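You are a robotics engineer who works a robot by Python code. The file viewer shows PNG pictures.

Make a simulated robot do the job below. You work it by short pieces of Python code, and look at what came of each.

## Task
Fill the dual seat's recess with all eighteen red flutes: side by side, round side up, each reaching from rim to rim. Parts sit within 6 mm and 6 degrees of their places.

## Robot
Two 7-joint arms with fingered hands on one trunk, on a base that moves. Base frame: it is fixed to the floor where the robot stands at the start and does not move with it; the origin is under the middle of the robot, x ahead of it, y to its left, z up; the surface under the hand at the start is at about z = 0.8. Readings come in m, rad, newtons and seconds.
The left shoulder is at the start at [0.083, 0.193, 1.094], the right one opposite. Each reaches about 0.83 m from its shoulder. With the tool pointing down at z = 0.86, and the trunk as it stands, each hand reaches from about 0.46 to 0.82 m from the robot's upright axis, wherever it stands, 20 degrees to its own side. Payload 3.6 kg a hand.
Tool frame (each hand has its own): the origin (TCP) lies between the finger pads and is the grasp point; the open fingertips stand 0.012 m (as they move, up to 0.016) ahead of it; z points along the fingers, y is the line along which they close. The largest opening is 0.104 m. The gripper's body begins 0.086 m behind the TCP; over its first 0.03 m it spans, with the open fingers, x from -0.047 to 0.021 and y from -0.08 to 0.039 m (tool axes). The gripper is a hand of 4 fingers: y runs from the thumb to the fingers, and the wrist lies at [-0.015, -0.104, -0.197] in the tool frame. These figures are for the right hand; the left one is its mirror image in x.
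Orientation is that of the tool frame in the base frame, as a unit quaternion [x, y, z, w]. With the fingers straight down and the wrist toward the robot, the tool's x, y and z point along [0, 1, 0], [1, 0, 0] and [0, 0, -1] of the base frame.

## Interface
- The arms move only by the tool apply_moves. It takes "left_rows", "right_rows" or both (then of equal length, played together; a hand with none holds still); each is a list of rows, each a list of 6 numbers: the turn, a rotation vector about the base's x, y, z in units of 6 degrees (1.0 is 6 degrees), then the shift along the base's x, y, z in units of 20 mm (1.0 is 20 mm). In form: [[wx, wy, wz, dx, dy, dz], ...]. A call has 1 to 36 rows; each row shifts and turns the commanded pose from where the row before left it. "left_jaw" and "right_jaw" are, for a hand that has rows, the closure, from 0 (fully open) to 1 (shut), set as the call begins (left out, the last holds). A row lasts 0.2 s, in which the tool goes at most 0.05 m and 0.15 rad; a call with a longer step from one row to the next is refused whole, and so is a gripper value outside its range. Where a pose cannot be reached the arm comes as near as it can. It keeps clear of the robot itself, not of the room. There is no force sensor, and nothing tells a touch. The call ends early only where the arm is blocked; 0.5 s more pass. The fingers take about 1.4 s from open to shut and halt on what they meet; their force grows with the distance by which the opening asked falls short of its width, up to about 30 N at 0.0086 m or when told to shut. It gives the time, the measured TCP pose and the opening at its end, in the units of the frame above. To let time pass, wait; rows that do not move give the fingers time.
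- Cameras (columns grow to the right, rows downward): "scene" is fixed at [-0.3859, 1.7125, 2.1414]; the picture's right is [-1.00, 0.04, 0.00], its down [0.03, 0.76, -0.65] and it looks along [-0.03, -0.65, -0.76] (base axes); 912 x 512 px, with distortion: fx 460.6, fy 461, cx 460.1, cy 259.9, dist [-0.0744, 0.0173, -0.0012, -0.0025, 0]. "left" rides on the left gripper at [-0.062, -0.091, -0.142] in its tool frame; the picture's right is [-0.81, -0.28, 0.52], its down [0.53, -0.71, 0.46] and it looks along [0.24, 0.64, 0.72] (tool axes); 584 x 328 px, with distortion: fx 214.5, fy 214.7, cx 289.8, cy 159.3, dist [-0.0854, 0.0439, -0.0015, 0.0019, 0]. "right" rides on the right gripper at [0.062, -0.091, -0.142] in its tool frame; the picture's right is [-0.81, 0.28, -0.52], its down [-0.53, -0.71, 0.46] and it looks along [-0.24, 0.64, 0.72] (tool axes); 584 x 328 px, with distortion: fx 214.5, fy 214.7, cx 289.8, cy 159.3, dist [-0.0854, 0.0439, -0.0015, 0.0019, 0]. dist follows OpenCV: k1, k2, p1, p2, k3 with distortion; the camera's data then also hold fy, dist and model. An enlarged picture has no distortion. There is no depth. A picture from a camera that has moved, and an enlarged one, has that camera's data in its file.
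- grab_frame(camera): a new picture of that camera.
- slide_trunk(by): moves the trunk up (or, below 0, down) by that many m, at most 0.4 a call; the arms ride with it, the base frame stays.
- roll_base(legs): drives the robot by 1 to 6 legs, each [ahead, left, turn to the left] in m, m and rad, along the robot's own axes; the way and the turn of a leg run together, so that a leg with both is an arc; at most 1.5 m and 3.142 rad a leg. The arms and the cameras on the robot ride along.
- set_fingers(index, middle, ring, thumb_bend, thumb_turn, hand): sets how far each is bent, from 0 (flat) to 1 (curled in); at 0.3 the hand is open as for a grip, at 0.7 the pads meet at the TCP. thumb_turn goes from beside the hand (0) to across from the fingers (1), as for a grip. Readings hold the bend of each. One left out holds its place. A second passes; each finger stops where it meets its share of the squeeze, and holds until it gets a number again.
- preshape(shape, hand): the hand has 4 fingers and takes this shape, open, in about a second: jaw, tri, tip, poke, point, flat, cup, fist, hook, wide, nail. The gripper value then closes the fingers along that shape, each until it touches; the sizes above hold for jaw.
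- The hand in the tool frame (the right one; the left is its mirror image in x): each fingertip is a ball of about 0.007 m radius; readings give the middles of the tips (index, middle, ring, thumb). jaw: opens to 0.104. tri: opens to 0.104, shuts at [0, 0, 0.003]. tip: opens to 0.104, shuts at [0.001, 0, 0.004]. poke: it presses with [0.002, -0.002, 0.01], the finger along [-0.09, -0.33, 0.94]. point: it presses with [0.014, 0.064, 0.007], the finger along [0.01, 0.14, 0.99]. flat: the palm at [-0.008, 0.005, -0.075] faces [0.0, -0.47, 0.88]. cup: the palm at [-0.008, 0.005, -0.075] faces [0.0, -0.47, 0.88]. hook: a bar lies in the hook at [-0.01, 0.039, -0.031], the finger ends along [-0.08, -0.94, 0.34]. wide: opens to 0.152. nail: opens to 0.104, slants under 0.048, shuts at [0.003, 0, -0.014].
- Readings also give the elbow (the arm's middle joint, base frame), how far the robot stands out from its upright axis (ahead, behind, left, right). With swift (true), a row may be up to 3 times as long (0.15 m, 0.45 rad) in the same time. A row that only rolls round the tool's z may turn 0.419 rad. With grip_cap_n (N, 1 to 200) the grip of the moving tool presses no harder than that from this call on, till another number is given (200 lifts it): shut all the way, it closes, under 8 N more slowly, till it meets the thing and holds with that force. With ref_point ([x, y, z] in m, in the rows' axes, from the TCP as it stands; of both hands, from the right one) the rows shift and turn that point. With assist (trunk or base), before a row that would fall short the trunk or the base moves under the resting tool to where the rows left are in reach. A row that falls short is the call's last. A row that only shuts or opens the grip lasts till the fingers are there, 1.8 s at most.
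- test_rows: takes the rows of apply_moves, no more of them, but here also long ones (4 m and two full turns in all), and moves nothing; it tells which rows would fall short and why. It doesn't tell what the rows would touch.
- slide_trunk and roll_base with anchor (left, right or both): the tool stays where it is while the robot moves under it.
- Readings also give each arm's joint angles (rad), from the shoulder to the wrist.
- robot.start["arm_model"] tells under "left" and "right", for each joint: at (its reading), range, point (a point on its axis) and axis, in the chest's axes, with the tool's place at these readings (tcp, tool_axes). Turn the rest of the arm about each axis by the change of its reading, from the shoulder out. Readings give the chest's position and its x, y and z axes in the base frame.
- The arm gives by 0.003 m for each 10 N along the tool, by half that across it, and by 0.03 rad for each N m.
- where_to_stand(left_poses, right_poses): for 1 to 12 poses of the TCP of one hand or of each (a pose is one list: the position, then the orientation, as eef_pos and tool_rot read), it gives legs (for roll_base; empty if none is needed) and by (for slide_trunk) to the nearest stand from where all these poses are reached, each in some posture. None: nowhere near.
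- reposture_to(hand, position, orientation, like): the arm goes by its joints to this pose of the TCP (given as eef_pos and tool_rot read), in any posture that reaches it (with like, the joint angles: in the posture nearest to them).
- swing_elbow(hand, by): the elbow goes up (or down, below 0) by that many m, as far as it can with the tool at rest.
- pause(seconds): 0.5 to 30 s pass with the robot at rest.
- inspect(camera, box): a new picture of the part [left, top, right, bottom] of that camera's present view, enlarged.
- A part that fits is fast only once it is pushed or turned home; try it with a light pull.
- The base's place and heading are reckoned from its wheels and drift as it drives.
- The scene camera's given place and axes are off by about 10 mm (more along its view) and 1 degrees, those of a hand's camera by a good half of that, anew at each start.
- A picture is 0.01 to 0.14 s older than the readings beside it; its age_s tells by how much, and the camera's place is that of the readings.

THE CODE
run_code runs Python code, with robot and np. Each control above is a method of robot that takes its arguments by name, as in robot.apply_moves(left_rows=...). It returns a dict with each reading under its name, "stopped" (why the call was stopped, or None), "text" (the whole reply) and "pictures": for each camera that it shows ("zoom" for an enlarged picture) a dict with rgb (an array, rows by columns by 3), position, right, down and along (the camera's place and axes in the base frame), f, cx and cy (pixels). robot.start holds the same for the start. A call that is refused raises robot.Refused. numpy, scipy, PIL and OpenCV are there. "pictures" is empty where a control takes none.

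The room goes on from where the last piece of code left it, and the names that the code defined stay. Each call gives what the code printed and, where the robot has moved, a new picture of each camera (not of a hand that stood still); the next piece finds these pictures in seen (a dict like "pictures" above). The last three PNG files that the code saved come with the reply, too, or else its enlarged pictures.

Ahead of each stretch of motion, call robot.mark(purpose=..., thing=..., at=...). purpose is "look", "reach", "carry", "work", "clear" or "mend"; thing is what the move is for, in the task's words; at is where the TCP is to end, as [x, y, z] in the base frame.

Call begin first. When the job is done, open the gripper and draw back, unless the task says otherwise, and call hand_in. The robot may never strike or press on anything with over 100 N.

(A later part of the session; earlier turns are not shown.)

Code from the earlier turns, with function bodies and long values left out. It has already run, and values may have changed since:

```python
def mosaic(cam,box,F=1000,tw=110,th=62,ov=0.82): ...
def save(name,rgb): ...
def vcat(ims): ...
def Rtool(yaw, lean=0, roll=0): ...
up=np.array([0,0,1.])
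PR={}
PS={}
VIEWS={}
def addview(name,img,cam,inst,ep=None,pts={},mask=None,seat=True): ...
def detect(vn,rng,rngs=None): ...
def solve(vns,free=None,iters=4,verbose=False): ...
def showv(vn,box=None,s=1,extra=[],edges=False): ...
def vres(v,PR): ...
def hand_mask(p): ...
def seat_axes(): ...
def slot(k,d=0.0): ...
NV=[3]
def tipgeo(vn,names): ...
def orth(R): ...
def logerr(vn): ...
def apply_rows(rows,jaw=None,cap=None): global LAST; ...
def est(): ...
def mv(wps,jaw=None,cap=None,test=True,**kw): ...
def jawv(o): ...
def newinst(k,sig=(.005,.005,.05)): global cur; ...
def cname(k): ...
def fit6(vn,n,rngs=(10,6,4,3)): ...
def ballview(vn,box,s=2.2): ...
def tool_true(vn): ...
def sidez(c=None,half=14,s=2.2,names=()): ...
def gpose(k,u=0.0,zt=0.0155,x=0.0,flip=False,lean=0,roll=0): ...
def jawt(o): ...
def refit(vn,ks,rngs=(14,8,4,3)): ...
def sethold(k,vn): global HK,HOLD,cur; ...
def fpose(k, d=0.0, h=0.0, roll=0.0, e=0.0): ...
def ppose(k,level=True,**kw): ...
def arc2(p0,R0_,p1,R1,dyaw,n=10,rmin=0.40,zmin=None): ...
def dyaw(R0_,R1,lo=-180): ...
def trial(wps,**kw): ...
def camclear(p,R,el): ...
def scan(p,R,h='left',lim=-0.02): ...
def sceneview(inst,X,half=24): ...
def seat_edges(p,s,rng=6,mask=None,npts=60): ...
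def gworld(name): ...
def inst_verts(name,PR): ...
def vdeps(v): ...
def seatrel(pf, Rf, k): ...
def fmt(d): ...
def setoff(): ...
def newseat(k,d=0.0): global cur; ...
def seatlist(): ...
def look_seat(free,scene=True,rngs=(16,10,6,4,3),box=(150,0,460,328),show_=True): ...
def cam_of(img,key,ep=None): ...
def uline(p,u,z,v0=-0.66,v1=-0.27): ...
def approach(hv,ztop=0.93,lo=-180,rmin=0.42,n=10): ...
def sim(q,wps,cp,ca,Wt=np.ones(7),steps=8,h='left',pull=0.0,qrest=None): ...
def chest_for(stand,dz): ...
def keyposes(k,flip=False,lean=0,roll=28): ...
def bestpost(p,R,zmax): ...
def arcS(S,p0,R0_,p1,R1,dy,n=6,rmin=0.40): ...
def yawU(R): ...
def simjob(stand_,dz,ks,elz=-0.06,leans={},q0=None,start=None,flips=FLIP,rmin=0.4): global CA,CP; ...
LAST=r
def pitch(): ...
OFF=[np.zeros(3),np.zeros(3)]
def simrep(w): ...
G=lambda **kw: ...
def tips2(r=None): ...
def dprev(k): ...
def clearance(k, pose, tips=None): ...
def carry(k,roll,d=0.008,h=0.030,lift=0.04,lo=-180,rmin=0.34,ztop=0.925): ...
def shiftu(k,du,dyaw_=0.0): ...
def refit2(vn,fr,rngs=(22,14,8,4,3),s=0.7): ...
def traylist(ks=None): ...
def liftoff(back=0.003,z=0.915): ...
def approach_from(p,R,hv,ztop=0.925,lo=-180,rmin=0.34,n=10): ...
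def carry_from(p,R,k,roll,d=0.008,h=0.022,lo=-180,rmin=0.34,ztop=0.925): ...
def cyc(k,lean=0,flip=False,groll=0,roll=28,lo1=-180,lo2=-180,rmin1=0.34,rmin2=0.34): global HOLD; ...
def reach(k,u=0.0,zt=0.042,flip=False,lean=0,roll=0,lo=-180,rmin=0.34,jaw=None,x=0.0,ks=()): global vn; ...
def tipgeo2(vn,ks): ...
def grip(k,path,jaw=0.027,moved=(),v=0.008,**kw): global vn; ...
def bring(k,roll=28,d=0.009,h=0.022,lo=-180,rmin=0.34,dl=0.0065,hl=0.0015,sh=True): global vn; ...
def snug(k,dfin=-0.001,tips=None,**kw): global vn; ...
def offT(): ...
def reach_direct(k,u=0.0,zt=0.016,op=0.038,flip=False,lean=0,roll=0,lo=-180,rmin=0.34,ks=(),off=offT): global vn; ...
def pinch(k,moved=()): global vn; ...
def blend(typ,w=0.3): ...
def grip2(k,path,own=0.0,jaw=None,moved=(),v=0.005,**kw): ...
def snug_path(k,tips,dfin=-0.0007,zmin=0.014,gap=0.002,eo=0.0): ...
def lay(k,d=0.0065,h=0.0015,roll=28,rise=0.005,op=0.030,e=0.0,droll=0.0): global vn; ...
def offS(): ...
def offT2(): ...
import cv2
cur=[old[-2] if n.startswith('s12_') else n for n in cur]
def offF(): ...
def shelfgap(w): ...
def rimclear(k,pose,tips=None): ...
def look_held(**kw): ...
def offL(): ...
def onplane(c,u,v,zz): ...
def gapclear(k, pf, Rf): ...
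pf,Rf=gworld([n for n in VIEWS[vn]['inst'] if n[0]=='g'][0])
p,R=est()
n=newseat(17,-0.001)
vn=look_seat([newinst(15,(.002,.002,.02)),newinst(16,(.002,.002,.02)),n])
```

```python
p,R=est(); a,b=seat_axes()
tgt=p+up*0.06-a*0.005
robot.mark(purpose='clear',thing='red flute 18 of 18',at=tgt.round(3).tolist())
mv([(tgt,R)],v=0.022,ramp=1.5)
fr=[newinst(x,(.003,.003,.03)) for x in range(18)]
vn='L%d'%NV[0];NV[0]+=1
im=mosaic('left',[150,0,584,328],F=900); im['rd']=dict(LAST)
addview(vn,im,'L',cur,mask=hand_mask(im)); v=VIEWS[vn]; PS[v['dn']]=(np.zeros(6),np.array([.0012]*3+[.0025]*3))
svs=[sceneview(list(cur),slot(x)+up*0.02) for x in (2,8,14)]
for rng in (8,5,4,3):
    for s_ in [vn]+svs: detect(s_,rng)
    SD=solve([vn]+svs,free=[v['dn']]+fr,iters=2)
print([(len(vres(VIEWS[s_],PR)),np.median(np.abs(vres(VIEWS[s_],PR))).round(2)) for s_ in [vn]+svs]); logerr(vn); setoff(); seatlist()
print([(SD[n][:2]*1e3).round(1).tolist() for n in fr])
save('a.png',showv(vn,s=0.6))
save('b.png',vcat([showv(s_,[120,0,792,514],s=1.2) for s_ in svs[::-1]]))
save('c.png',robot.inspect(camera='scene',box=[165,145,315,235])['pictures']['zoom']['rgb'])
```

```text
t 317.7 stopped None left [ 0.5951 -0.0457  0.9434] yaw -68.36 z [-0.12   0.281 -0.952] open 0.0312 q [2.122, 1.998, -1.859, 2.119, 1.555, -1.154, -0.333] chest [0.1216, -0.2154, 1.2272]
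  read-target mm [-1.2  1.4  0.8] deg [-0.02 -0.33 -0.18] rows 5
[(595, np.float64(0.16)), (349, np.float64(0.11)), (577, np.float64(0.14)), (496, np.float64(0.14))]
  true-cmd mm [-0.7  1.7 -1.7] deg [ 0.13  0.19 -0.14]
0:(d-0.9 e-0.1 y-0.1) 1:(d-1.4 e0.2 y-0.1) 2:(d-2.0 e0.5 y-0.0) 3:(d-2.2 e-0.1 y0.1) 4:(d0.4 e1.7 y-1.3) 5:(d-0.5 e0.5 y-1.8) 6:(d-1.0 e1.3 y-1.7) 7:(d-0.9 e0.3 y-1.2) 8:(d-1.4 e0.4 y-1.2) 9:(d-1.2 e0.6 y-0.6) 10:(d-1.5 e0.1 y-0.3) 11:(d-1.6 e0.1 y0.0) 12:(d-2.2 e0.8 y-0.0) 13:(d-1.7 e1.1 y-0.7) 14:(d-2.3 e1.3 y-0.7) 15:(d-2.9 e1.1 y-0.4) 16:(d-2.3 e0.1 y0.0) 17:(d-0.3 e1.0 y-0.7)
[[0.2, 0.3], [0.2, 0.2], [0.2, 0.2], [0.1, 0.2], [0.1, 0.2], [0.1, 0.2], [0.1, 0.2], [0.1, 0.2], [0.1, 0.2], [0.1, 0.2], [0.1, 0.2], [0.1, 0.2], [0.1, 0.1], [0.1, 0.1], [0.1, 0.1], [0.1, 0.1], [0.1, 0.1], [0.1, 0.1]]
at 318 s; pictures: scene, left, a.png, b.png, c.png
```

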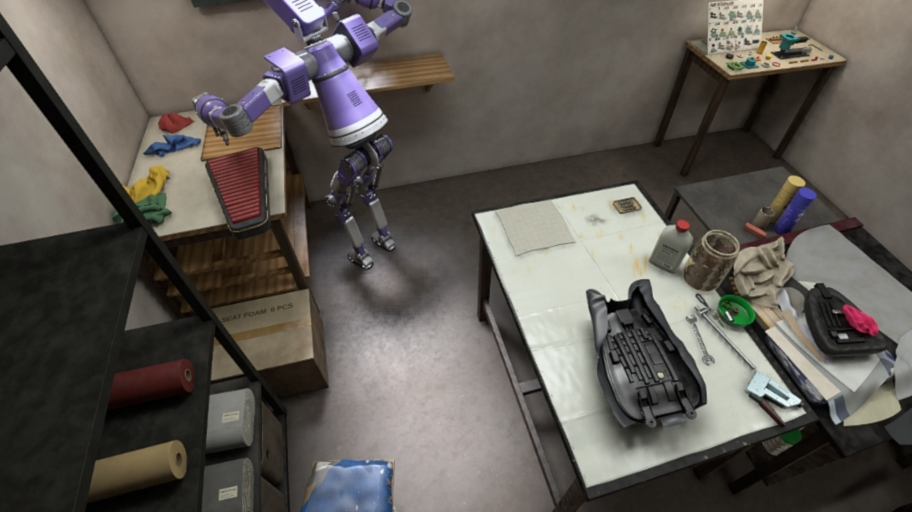

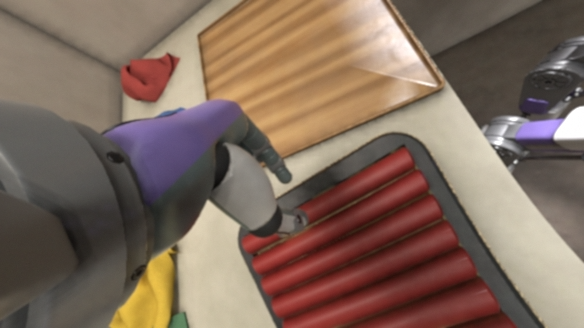

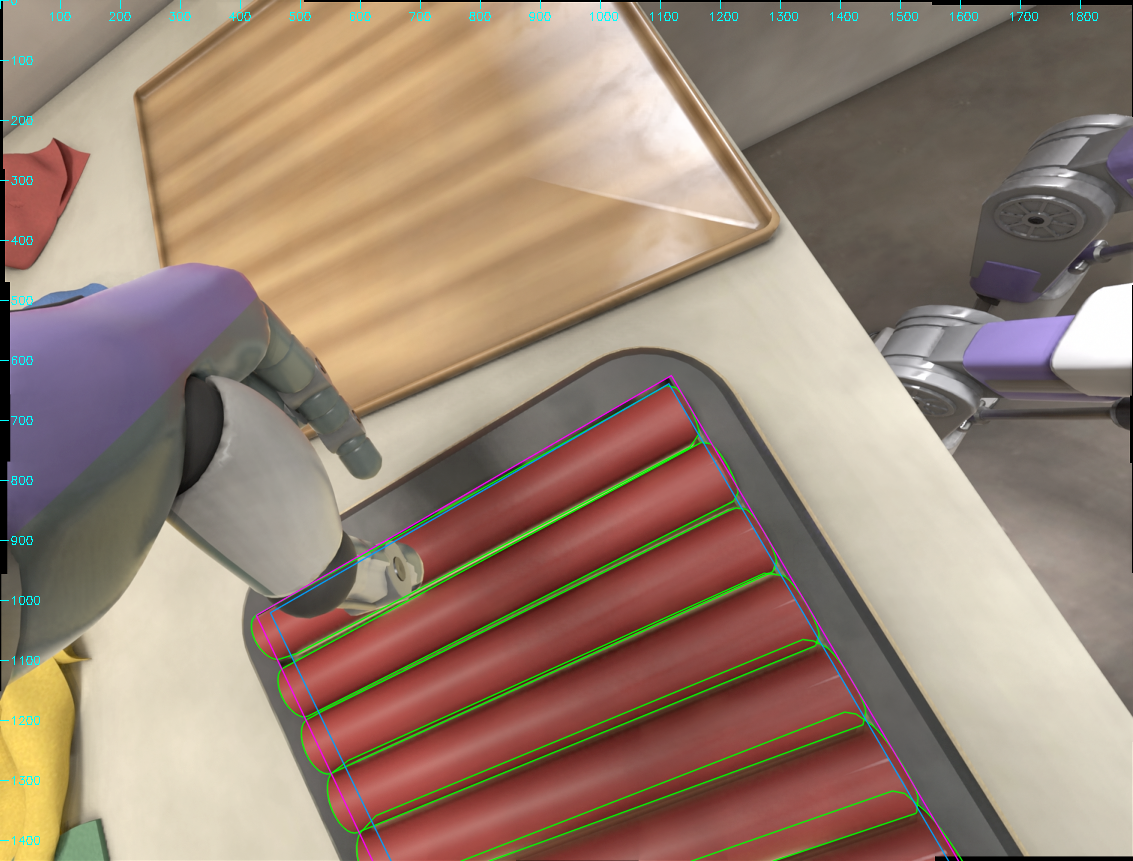

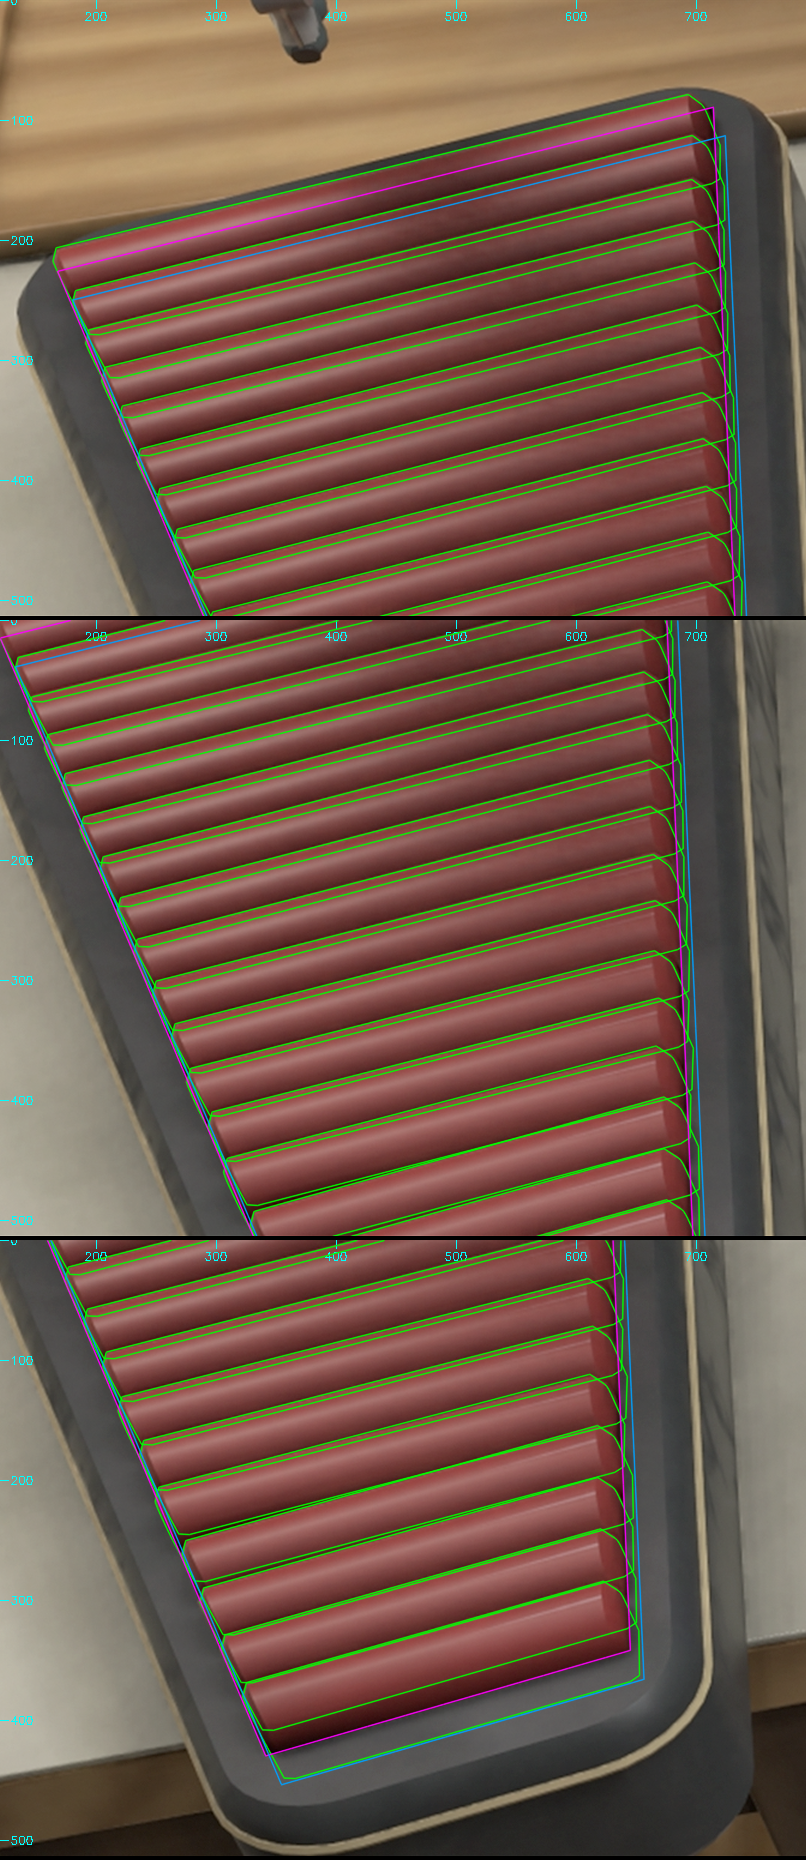

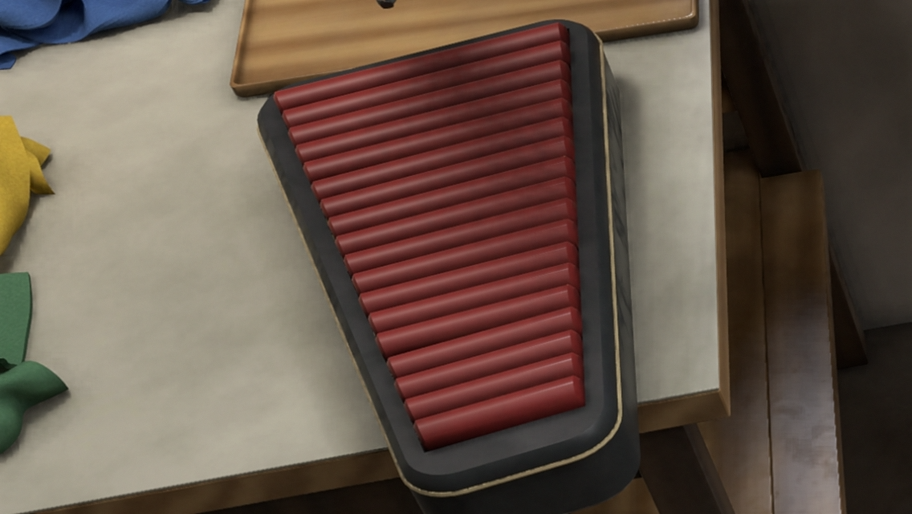

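```python
p,R=est()
tgt=np.array([0.52,-0.14,1.03]); R1=Rtool(-60,0,8)
w=[(tgt,R1)]; simrep(w); print(shelfgap(w))
robot.mark(purpose='clear',thing='the filled dual seat',at=tgt.tolist())
mv(w,v=0.028,ramp=2,jaw=0.0)
```

```text
sim: err 0.011 minmargin 0.00 cam 0.092 elz 1.19 | end m 0.00 cam 0.092 [ 2.24  2.   -1.66  2.51  1.53 -1.25  0.23]
0.199
NOT MOVED left hand would fall short: row 7, 8 (row 7: joint 4 at its end (1 is at the shoulder); short by 0.011 m and 0.017 rad; the last pose is in reach with the trunk moved by 0.05 m; with assist the robot looks for a place from which the rows are in reach)
left fingertips at the last pose, as now bent (base frame): [[0.528, -0.159, 1.025], [0.527, -0.139, 1.078], [0.54, -0.129, 1.088], [0.506, -0.12, 1.032]]
Traceback (most recent call last):
  File "code170", line 5, in <module>
    mv(w,v=0.028,ramp=2,jaw=0.0)
    ~~^^^^^^^^^^^^^^^^^^^^^^^^^^
  File "code44", line 25, in mv
    if not t['text'].startswith('every'): print('NOT MOVED',t['text']); raise RuntimeError('reach')
                                                                        ^^^^^^^^^^^^^^^^^^^^^^^^^^^
RuntimeError: reach
at 318 s; pictures: scene
```

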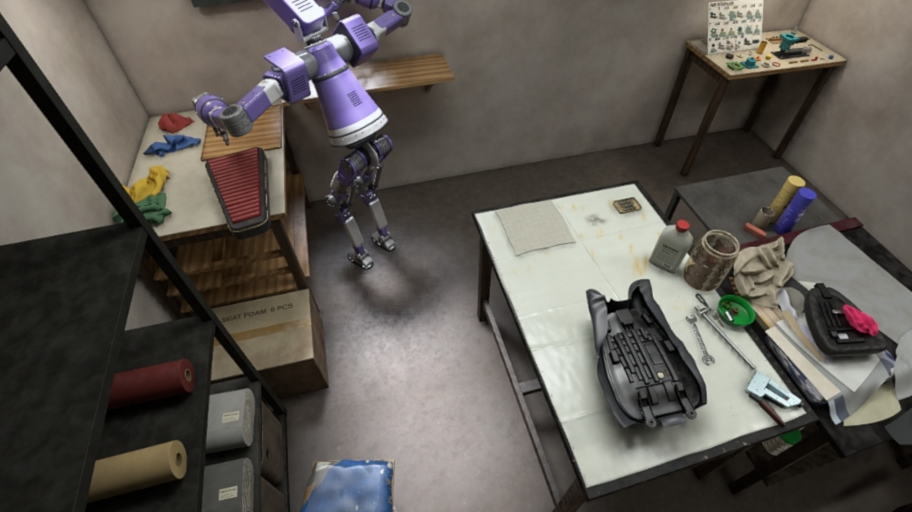

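```python
now=robot.grab_frame(camera='scene')['pictures']['scene']['rgb']; st=robot.start['pictures']['scene']['rgb']
box=(slice(80,260),slice(100,330))
save('a.png',cv2.resize(np.hstack([st[box],now[box]]),None,fx=3,fy=3,interpolation=cv2.INTER_CUBIC))
df=np.abs(cv2.GaussianBlur(now,(5,5),0).astype(int)-cv2.GaussianBlur(st,(5,5),0).astype(int)).max(2)
save('b.png',np.clip(df*4,0,255).astype(np.uint8))
fr=[newinst(x,(.003,.003,.03)) for x in range(18)]
svs=[sceneview(list(cur),slot(x)+up*0.02) for x in (2,8,14)]
for rng in (6,4,3):
    for s_ in svs: detect(s_,rng)
    solve(svs,free=fr,iters=2)
seatlist()
save('c.png',robot.inspect(camera='scene',box=[165,140,315,235])['pictures']['zoom']['rgb'])
```

```text
0:(d-0.9 e-0.0 y-0.1) 1:(d-1.4 e0.2 y-0.1) 2:(d-2.0 e0.5 y-0.1) 3:(d-2.3 e-0.1 y0.1) 4:(d0.4 e1.7 y-1.3) 5:(d-0.5 e0.5 y-1.7) 6:(d-1.0 e1.3 y-1.7) 7:(d-0.8 e0.2 y-1.1) 8:(d-1.4 e0.4 y-1.2) 9:(d-1.2 e0.6 y-0.6) 10:(d-1.4 e0.1 y-0.2) 11:(d-1.5 e0.1 y0.1) 12:(d-2.0 e0.8 y0.2) 13:(d-1.4 e1.3 y-0.6) 14:(d-2.1 e1.4 y-0.7) 15:(d-2.2 e1.1 y-0.2) 16:(d-2.0 e0.2 y0.1) 17:(d-0.4 e0.9 y-0.3)
at 318 s; pictures: a.png, b.png, c.png
```

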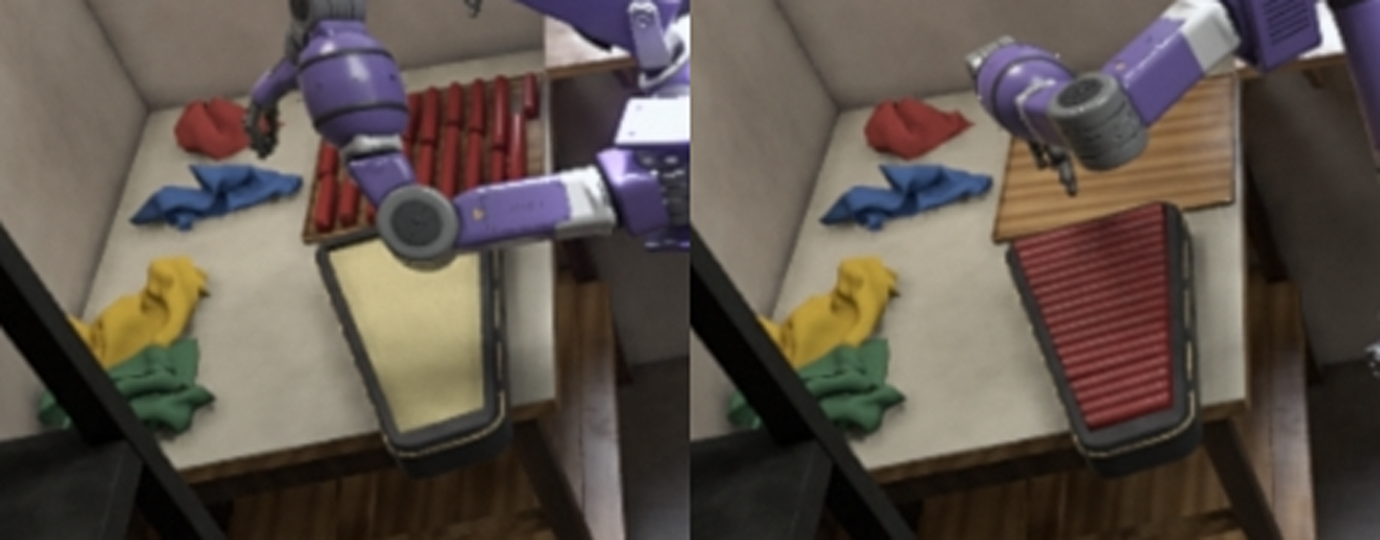

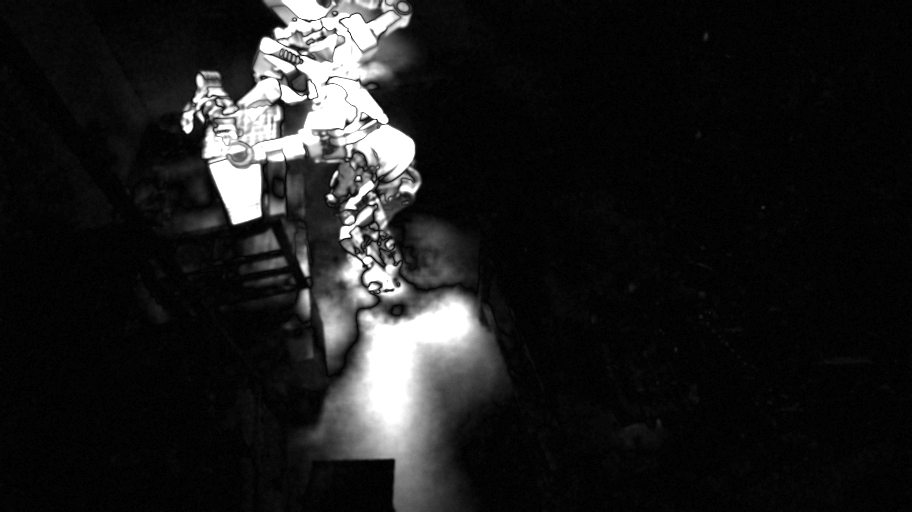

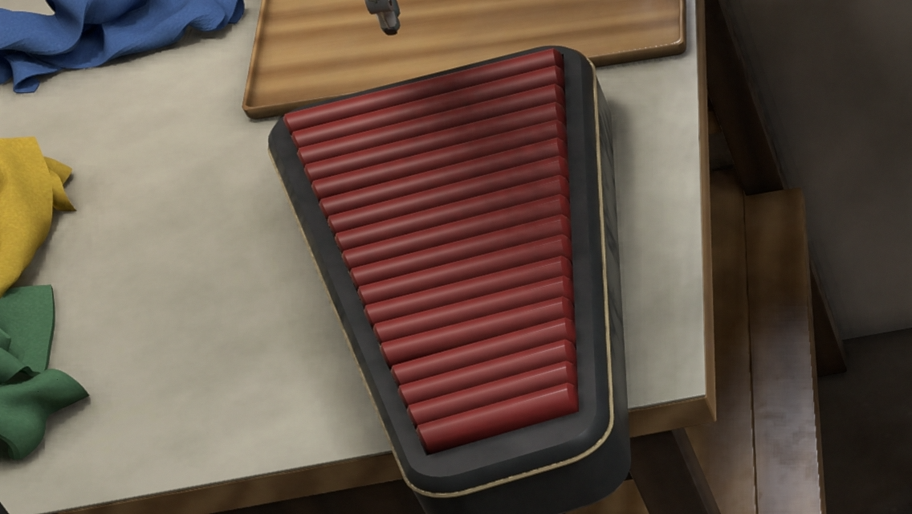

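```python
tgt=np.array([0.60,-0.17,1.03]); R1=Rtool(-68,0,14)
w=[(tgt,R1)]; simrep(w)
robot.mark(purpose='clear',thing='the filled dual seat',at=tgt.tolist())
mv(w,v=0.028,ramp=2,jaw=0.0)
fr=[newinst(x,(.003,.003,.03)) for x in range(18)]
svs=[sceneview(list(cur),slot(x)+up*0.02) for x in (2,8,14)]
for rng in (6,4,3):
    for s_ in svs: detect(s_,rng)
    solve(svs,free=fr,iters=2)
seatlist()
save('c.png',robot.inspect(camera='scene',box=[150,90,350,240])['pictures']['zoom']['rgb'])
```

```text
sim: err 0.000 minmargin 0.33 cam 0.091 elz 1.21 | end m 0.33 cam 0.091 [ 2.22  1.69 -1.7   2.18  1.59 -1.28  0.06]
t 319.8 stopped None left [ 0.597  -0.1708  1.0325] yaw -67.73 z [-0.097  0.224 -0.97 ] open 0.0992 q [2.175, 1.686, -1.646, 2.185, 1.595, -1.283, 0.073] chest [0.1217, -0.2154, 1.2272]
  read-target mm [-3.  -0.8  2.5] deg [-0.01  0.28  0.34] rows 8
0:(d-0.9 e-0.1 y-0.1) 1:(d-1.4 e0.2 y-0.1) 2:(d-2.0 e0.4 y-0.1) 3:(d-2.2 e-0.1 y0.1) 4:(d0.3 e1.7 y-1.3) 5:(d-0.5 e0.5 y-1.7) 6:(d-1.0 e1.3 y-1.7) 7:(d-0.8 e0.2 y-1.1) 8:(d-1.4 e0.4 y-1.1) 9:(d-1.3 e0.6 y-0.6) 10:(d-1.6 e0.1 y-0.3) 11:(d-1.8 e0.1 y-0.1) 12:(d-2.2 e0.7 y-0.0) 13:(d-1.4 e1.4 y-0.5) 14:(d-2.1 e1.4 y-0.7) 15:(d-2.1 e1.2 y-0.2) 16:(d-2.0 e0.2 y0.2) 17:(d-0.4 e0.9 y-0.2)
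at 320 s; pictures: scene, left, c.png
```

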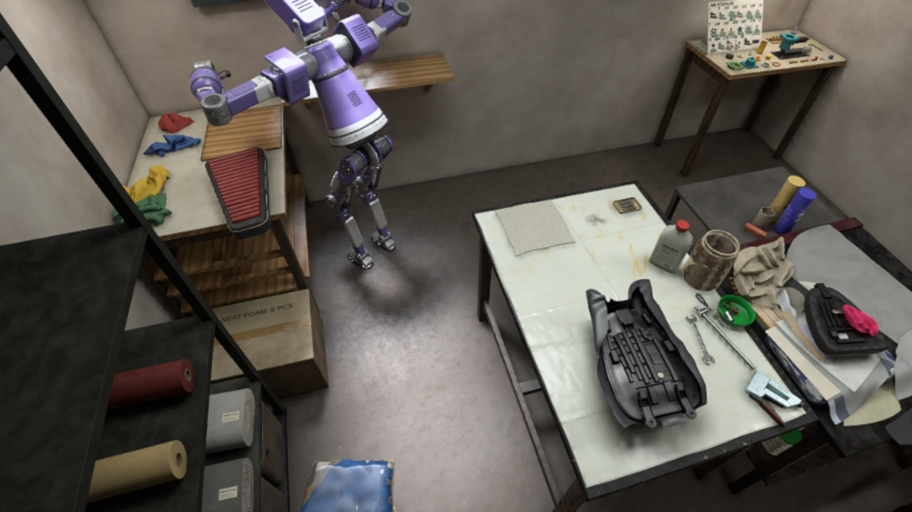

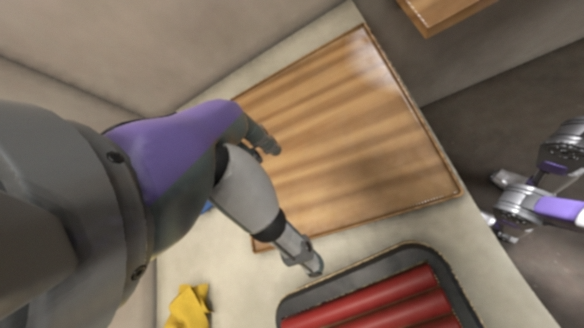

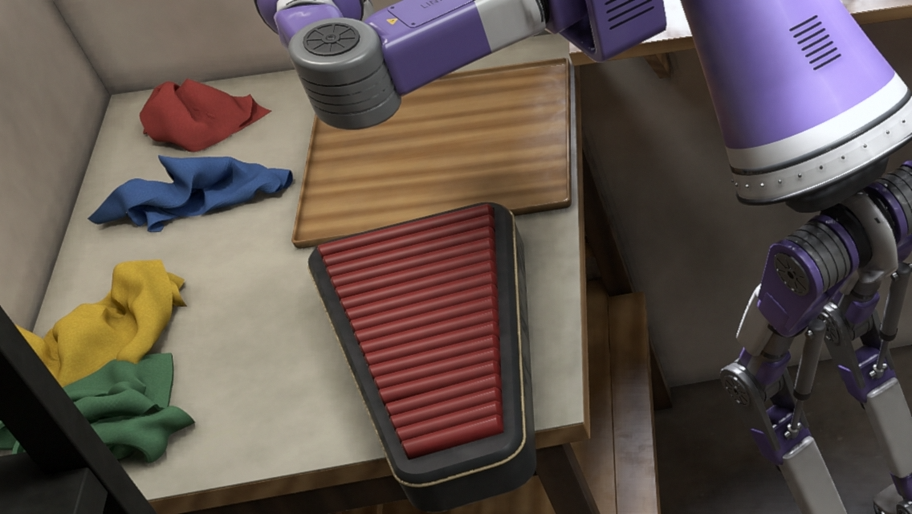

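Request:
hand_in()

```text
Handed in.
```

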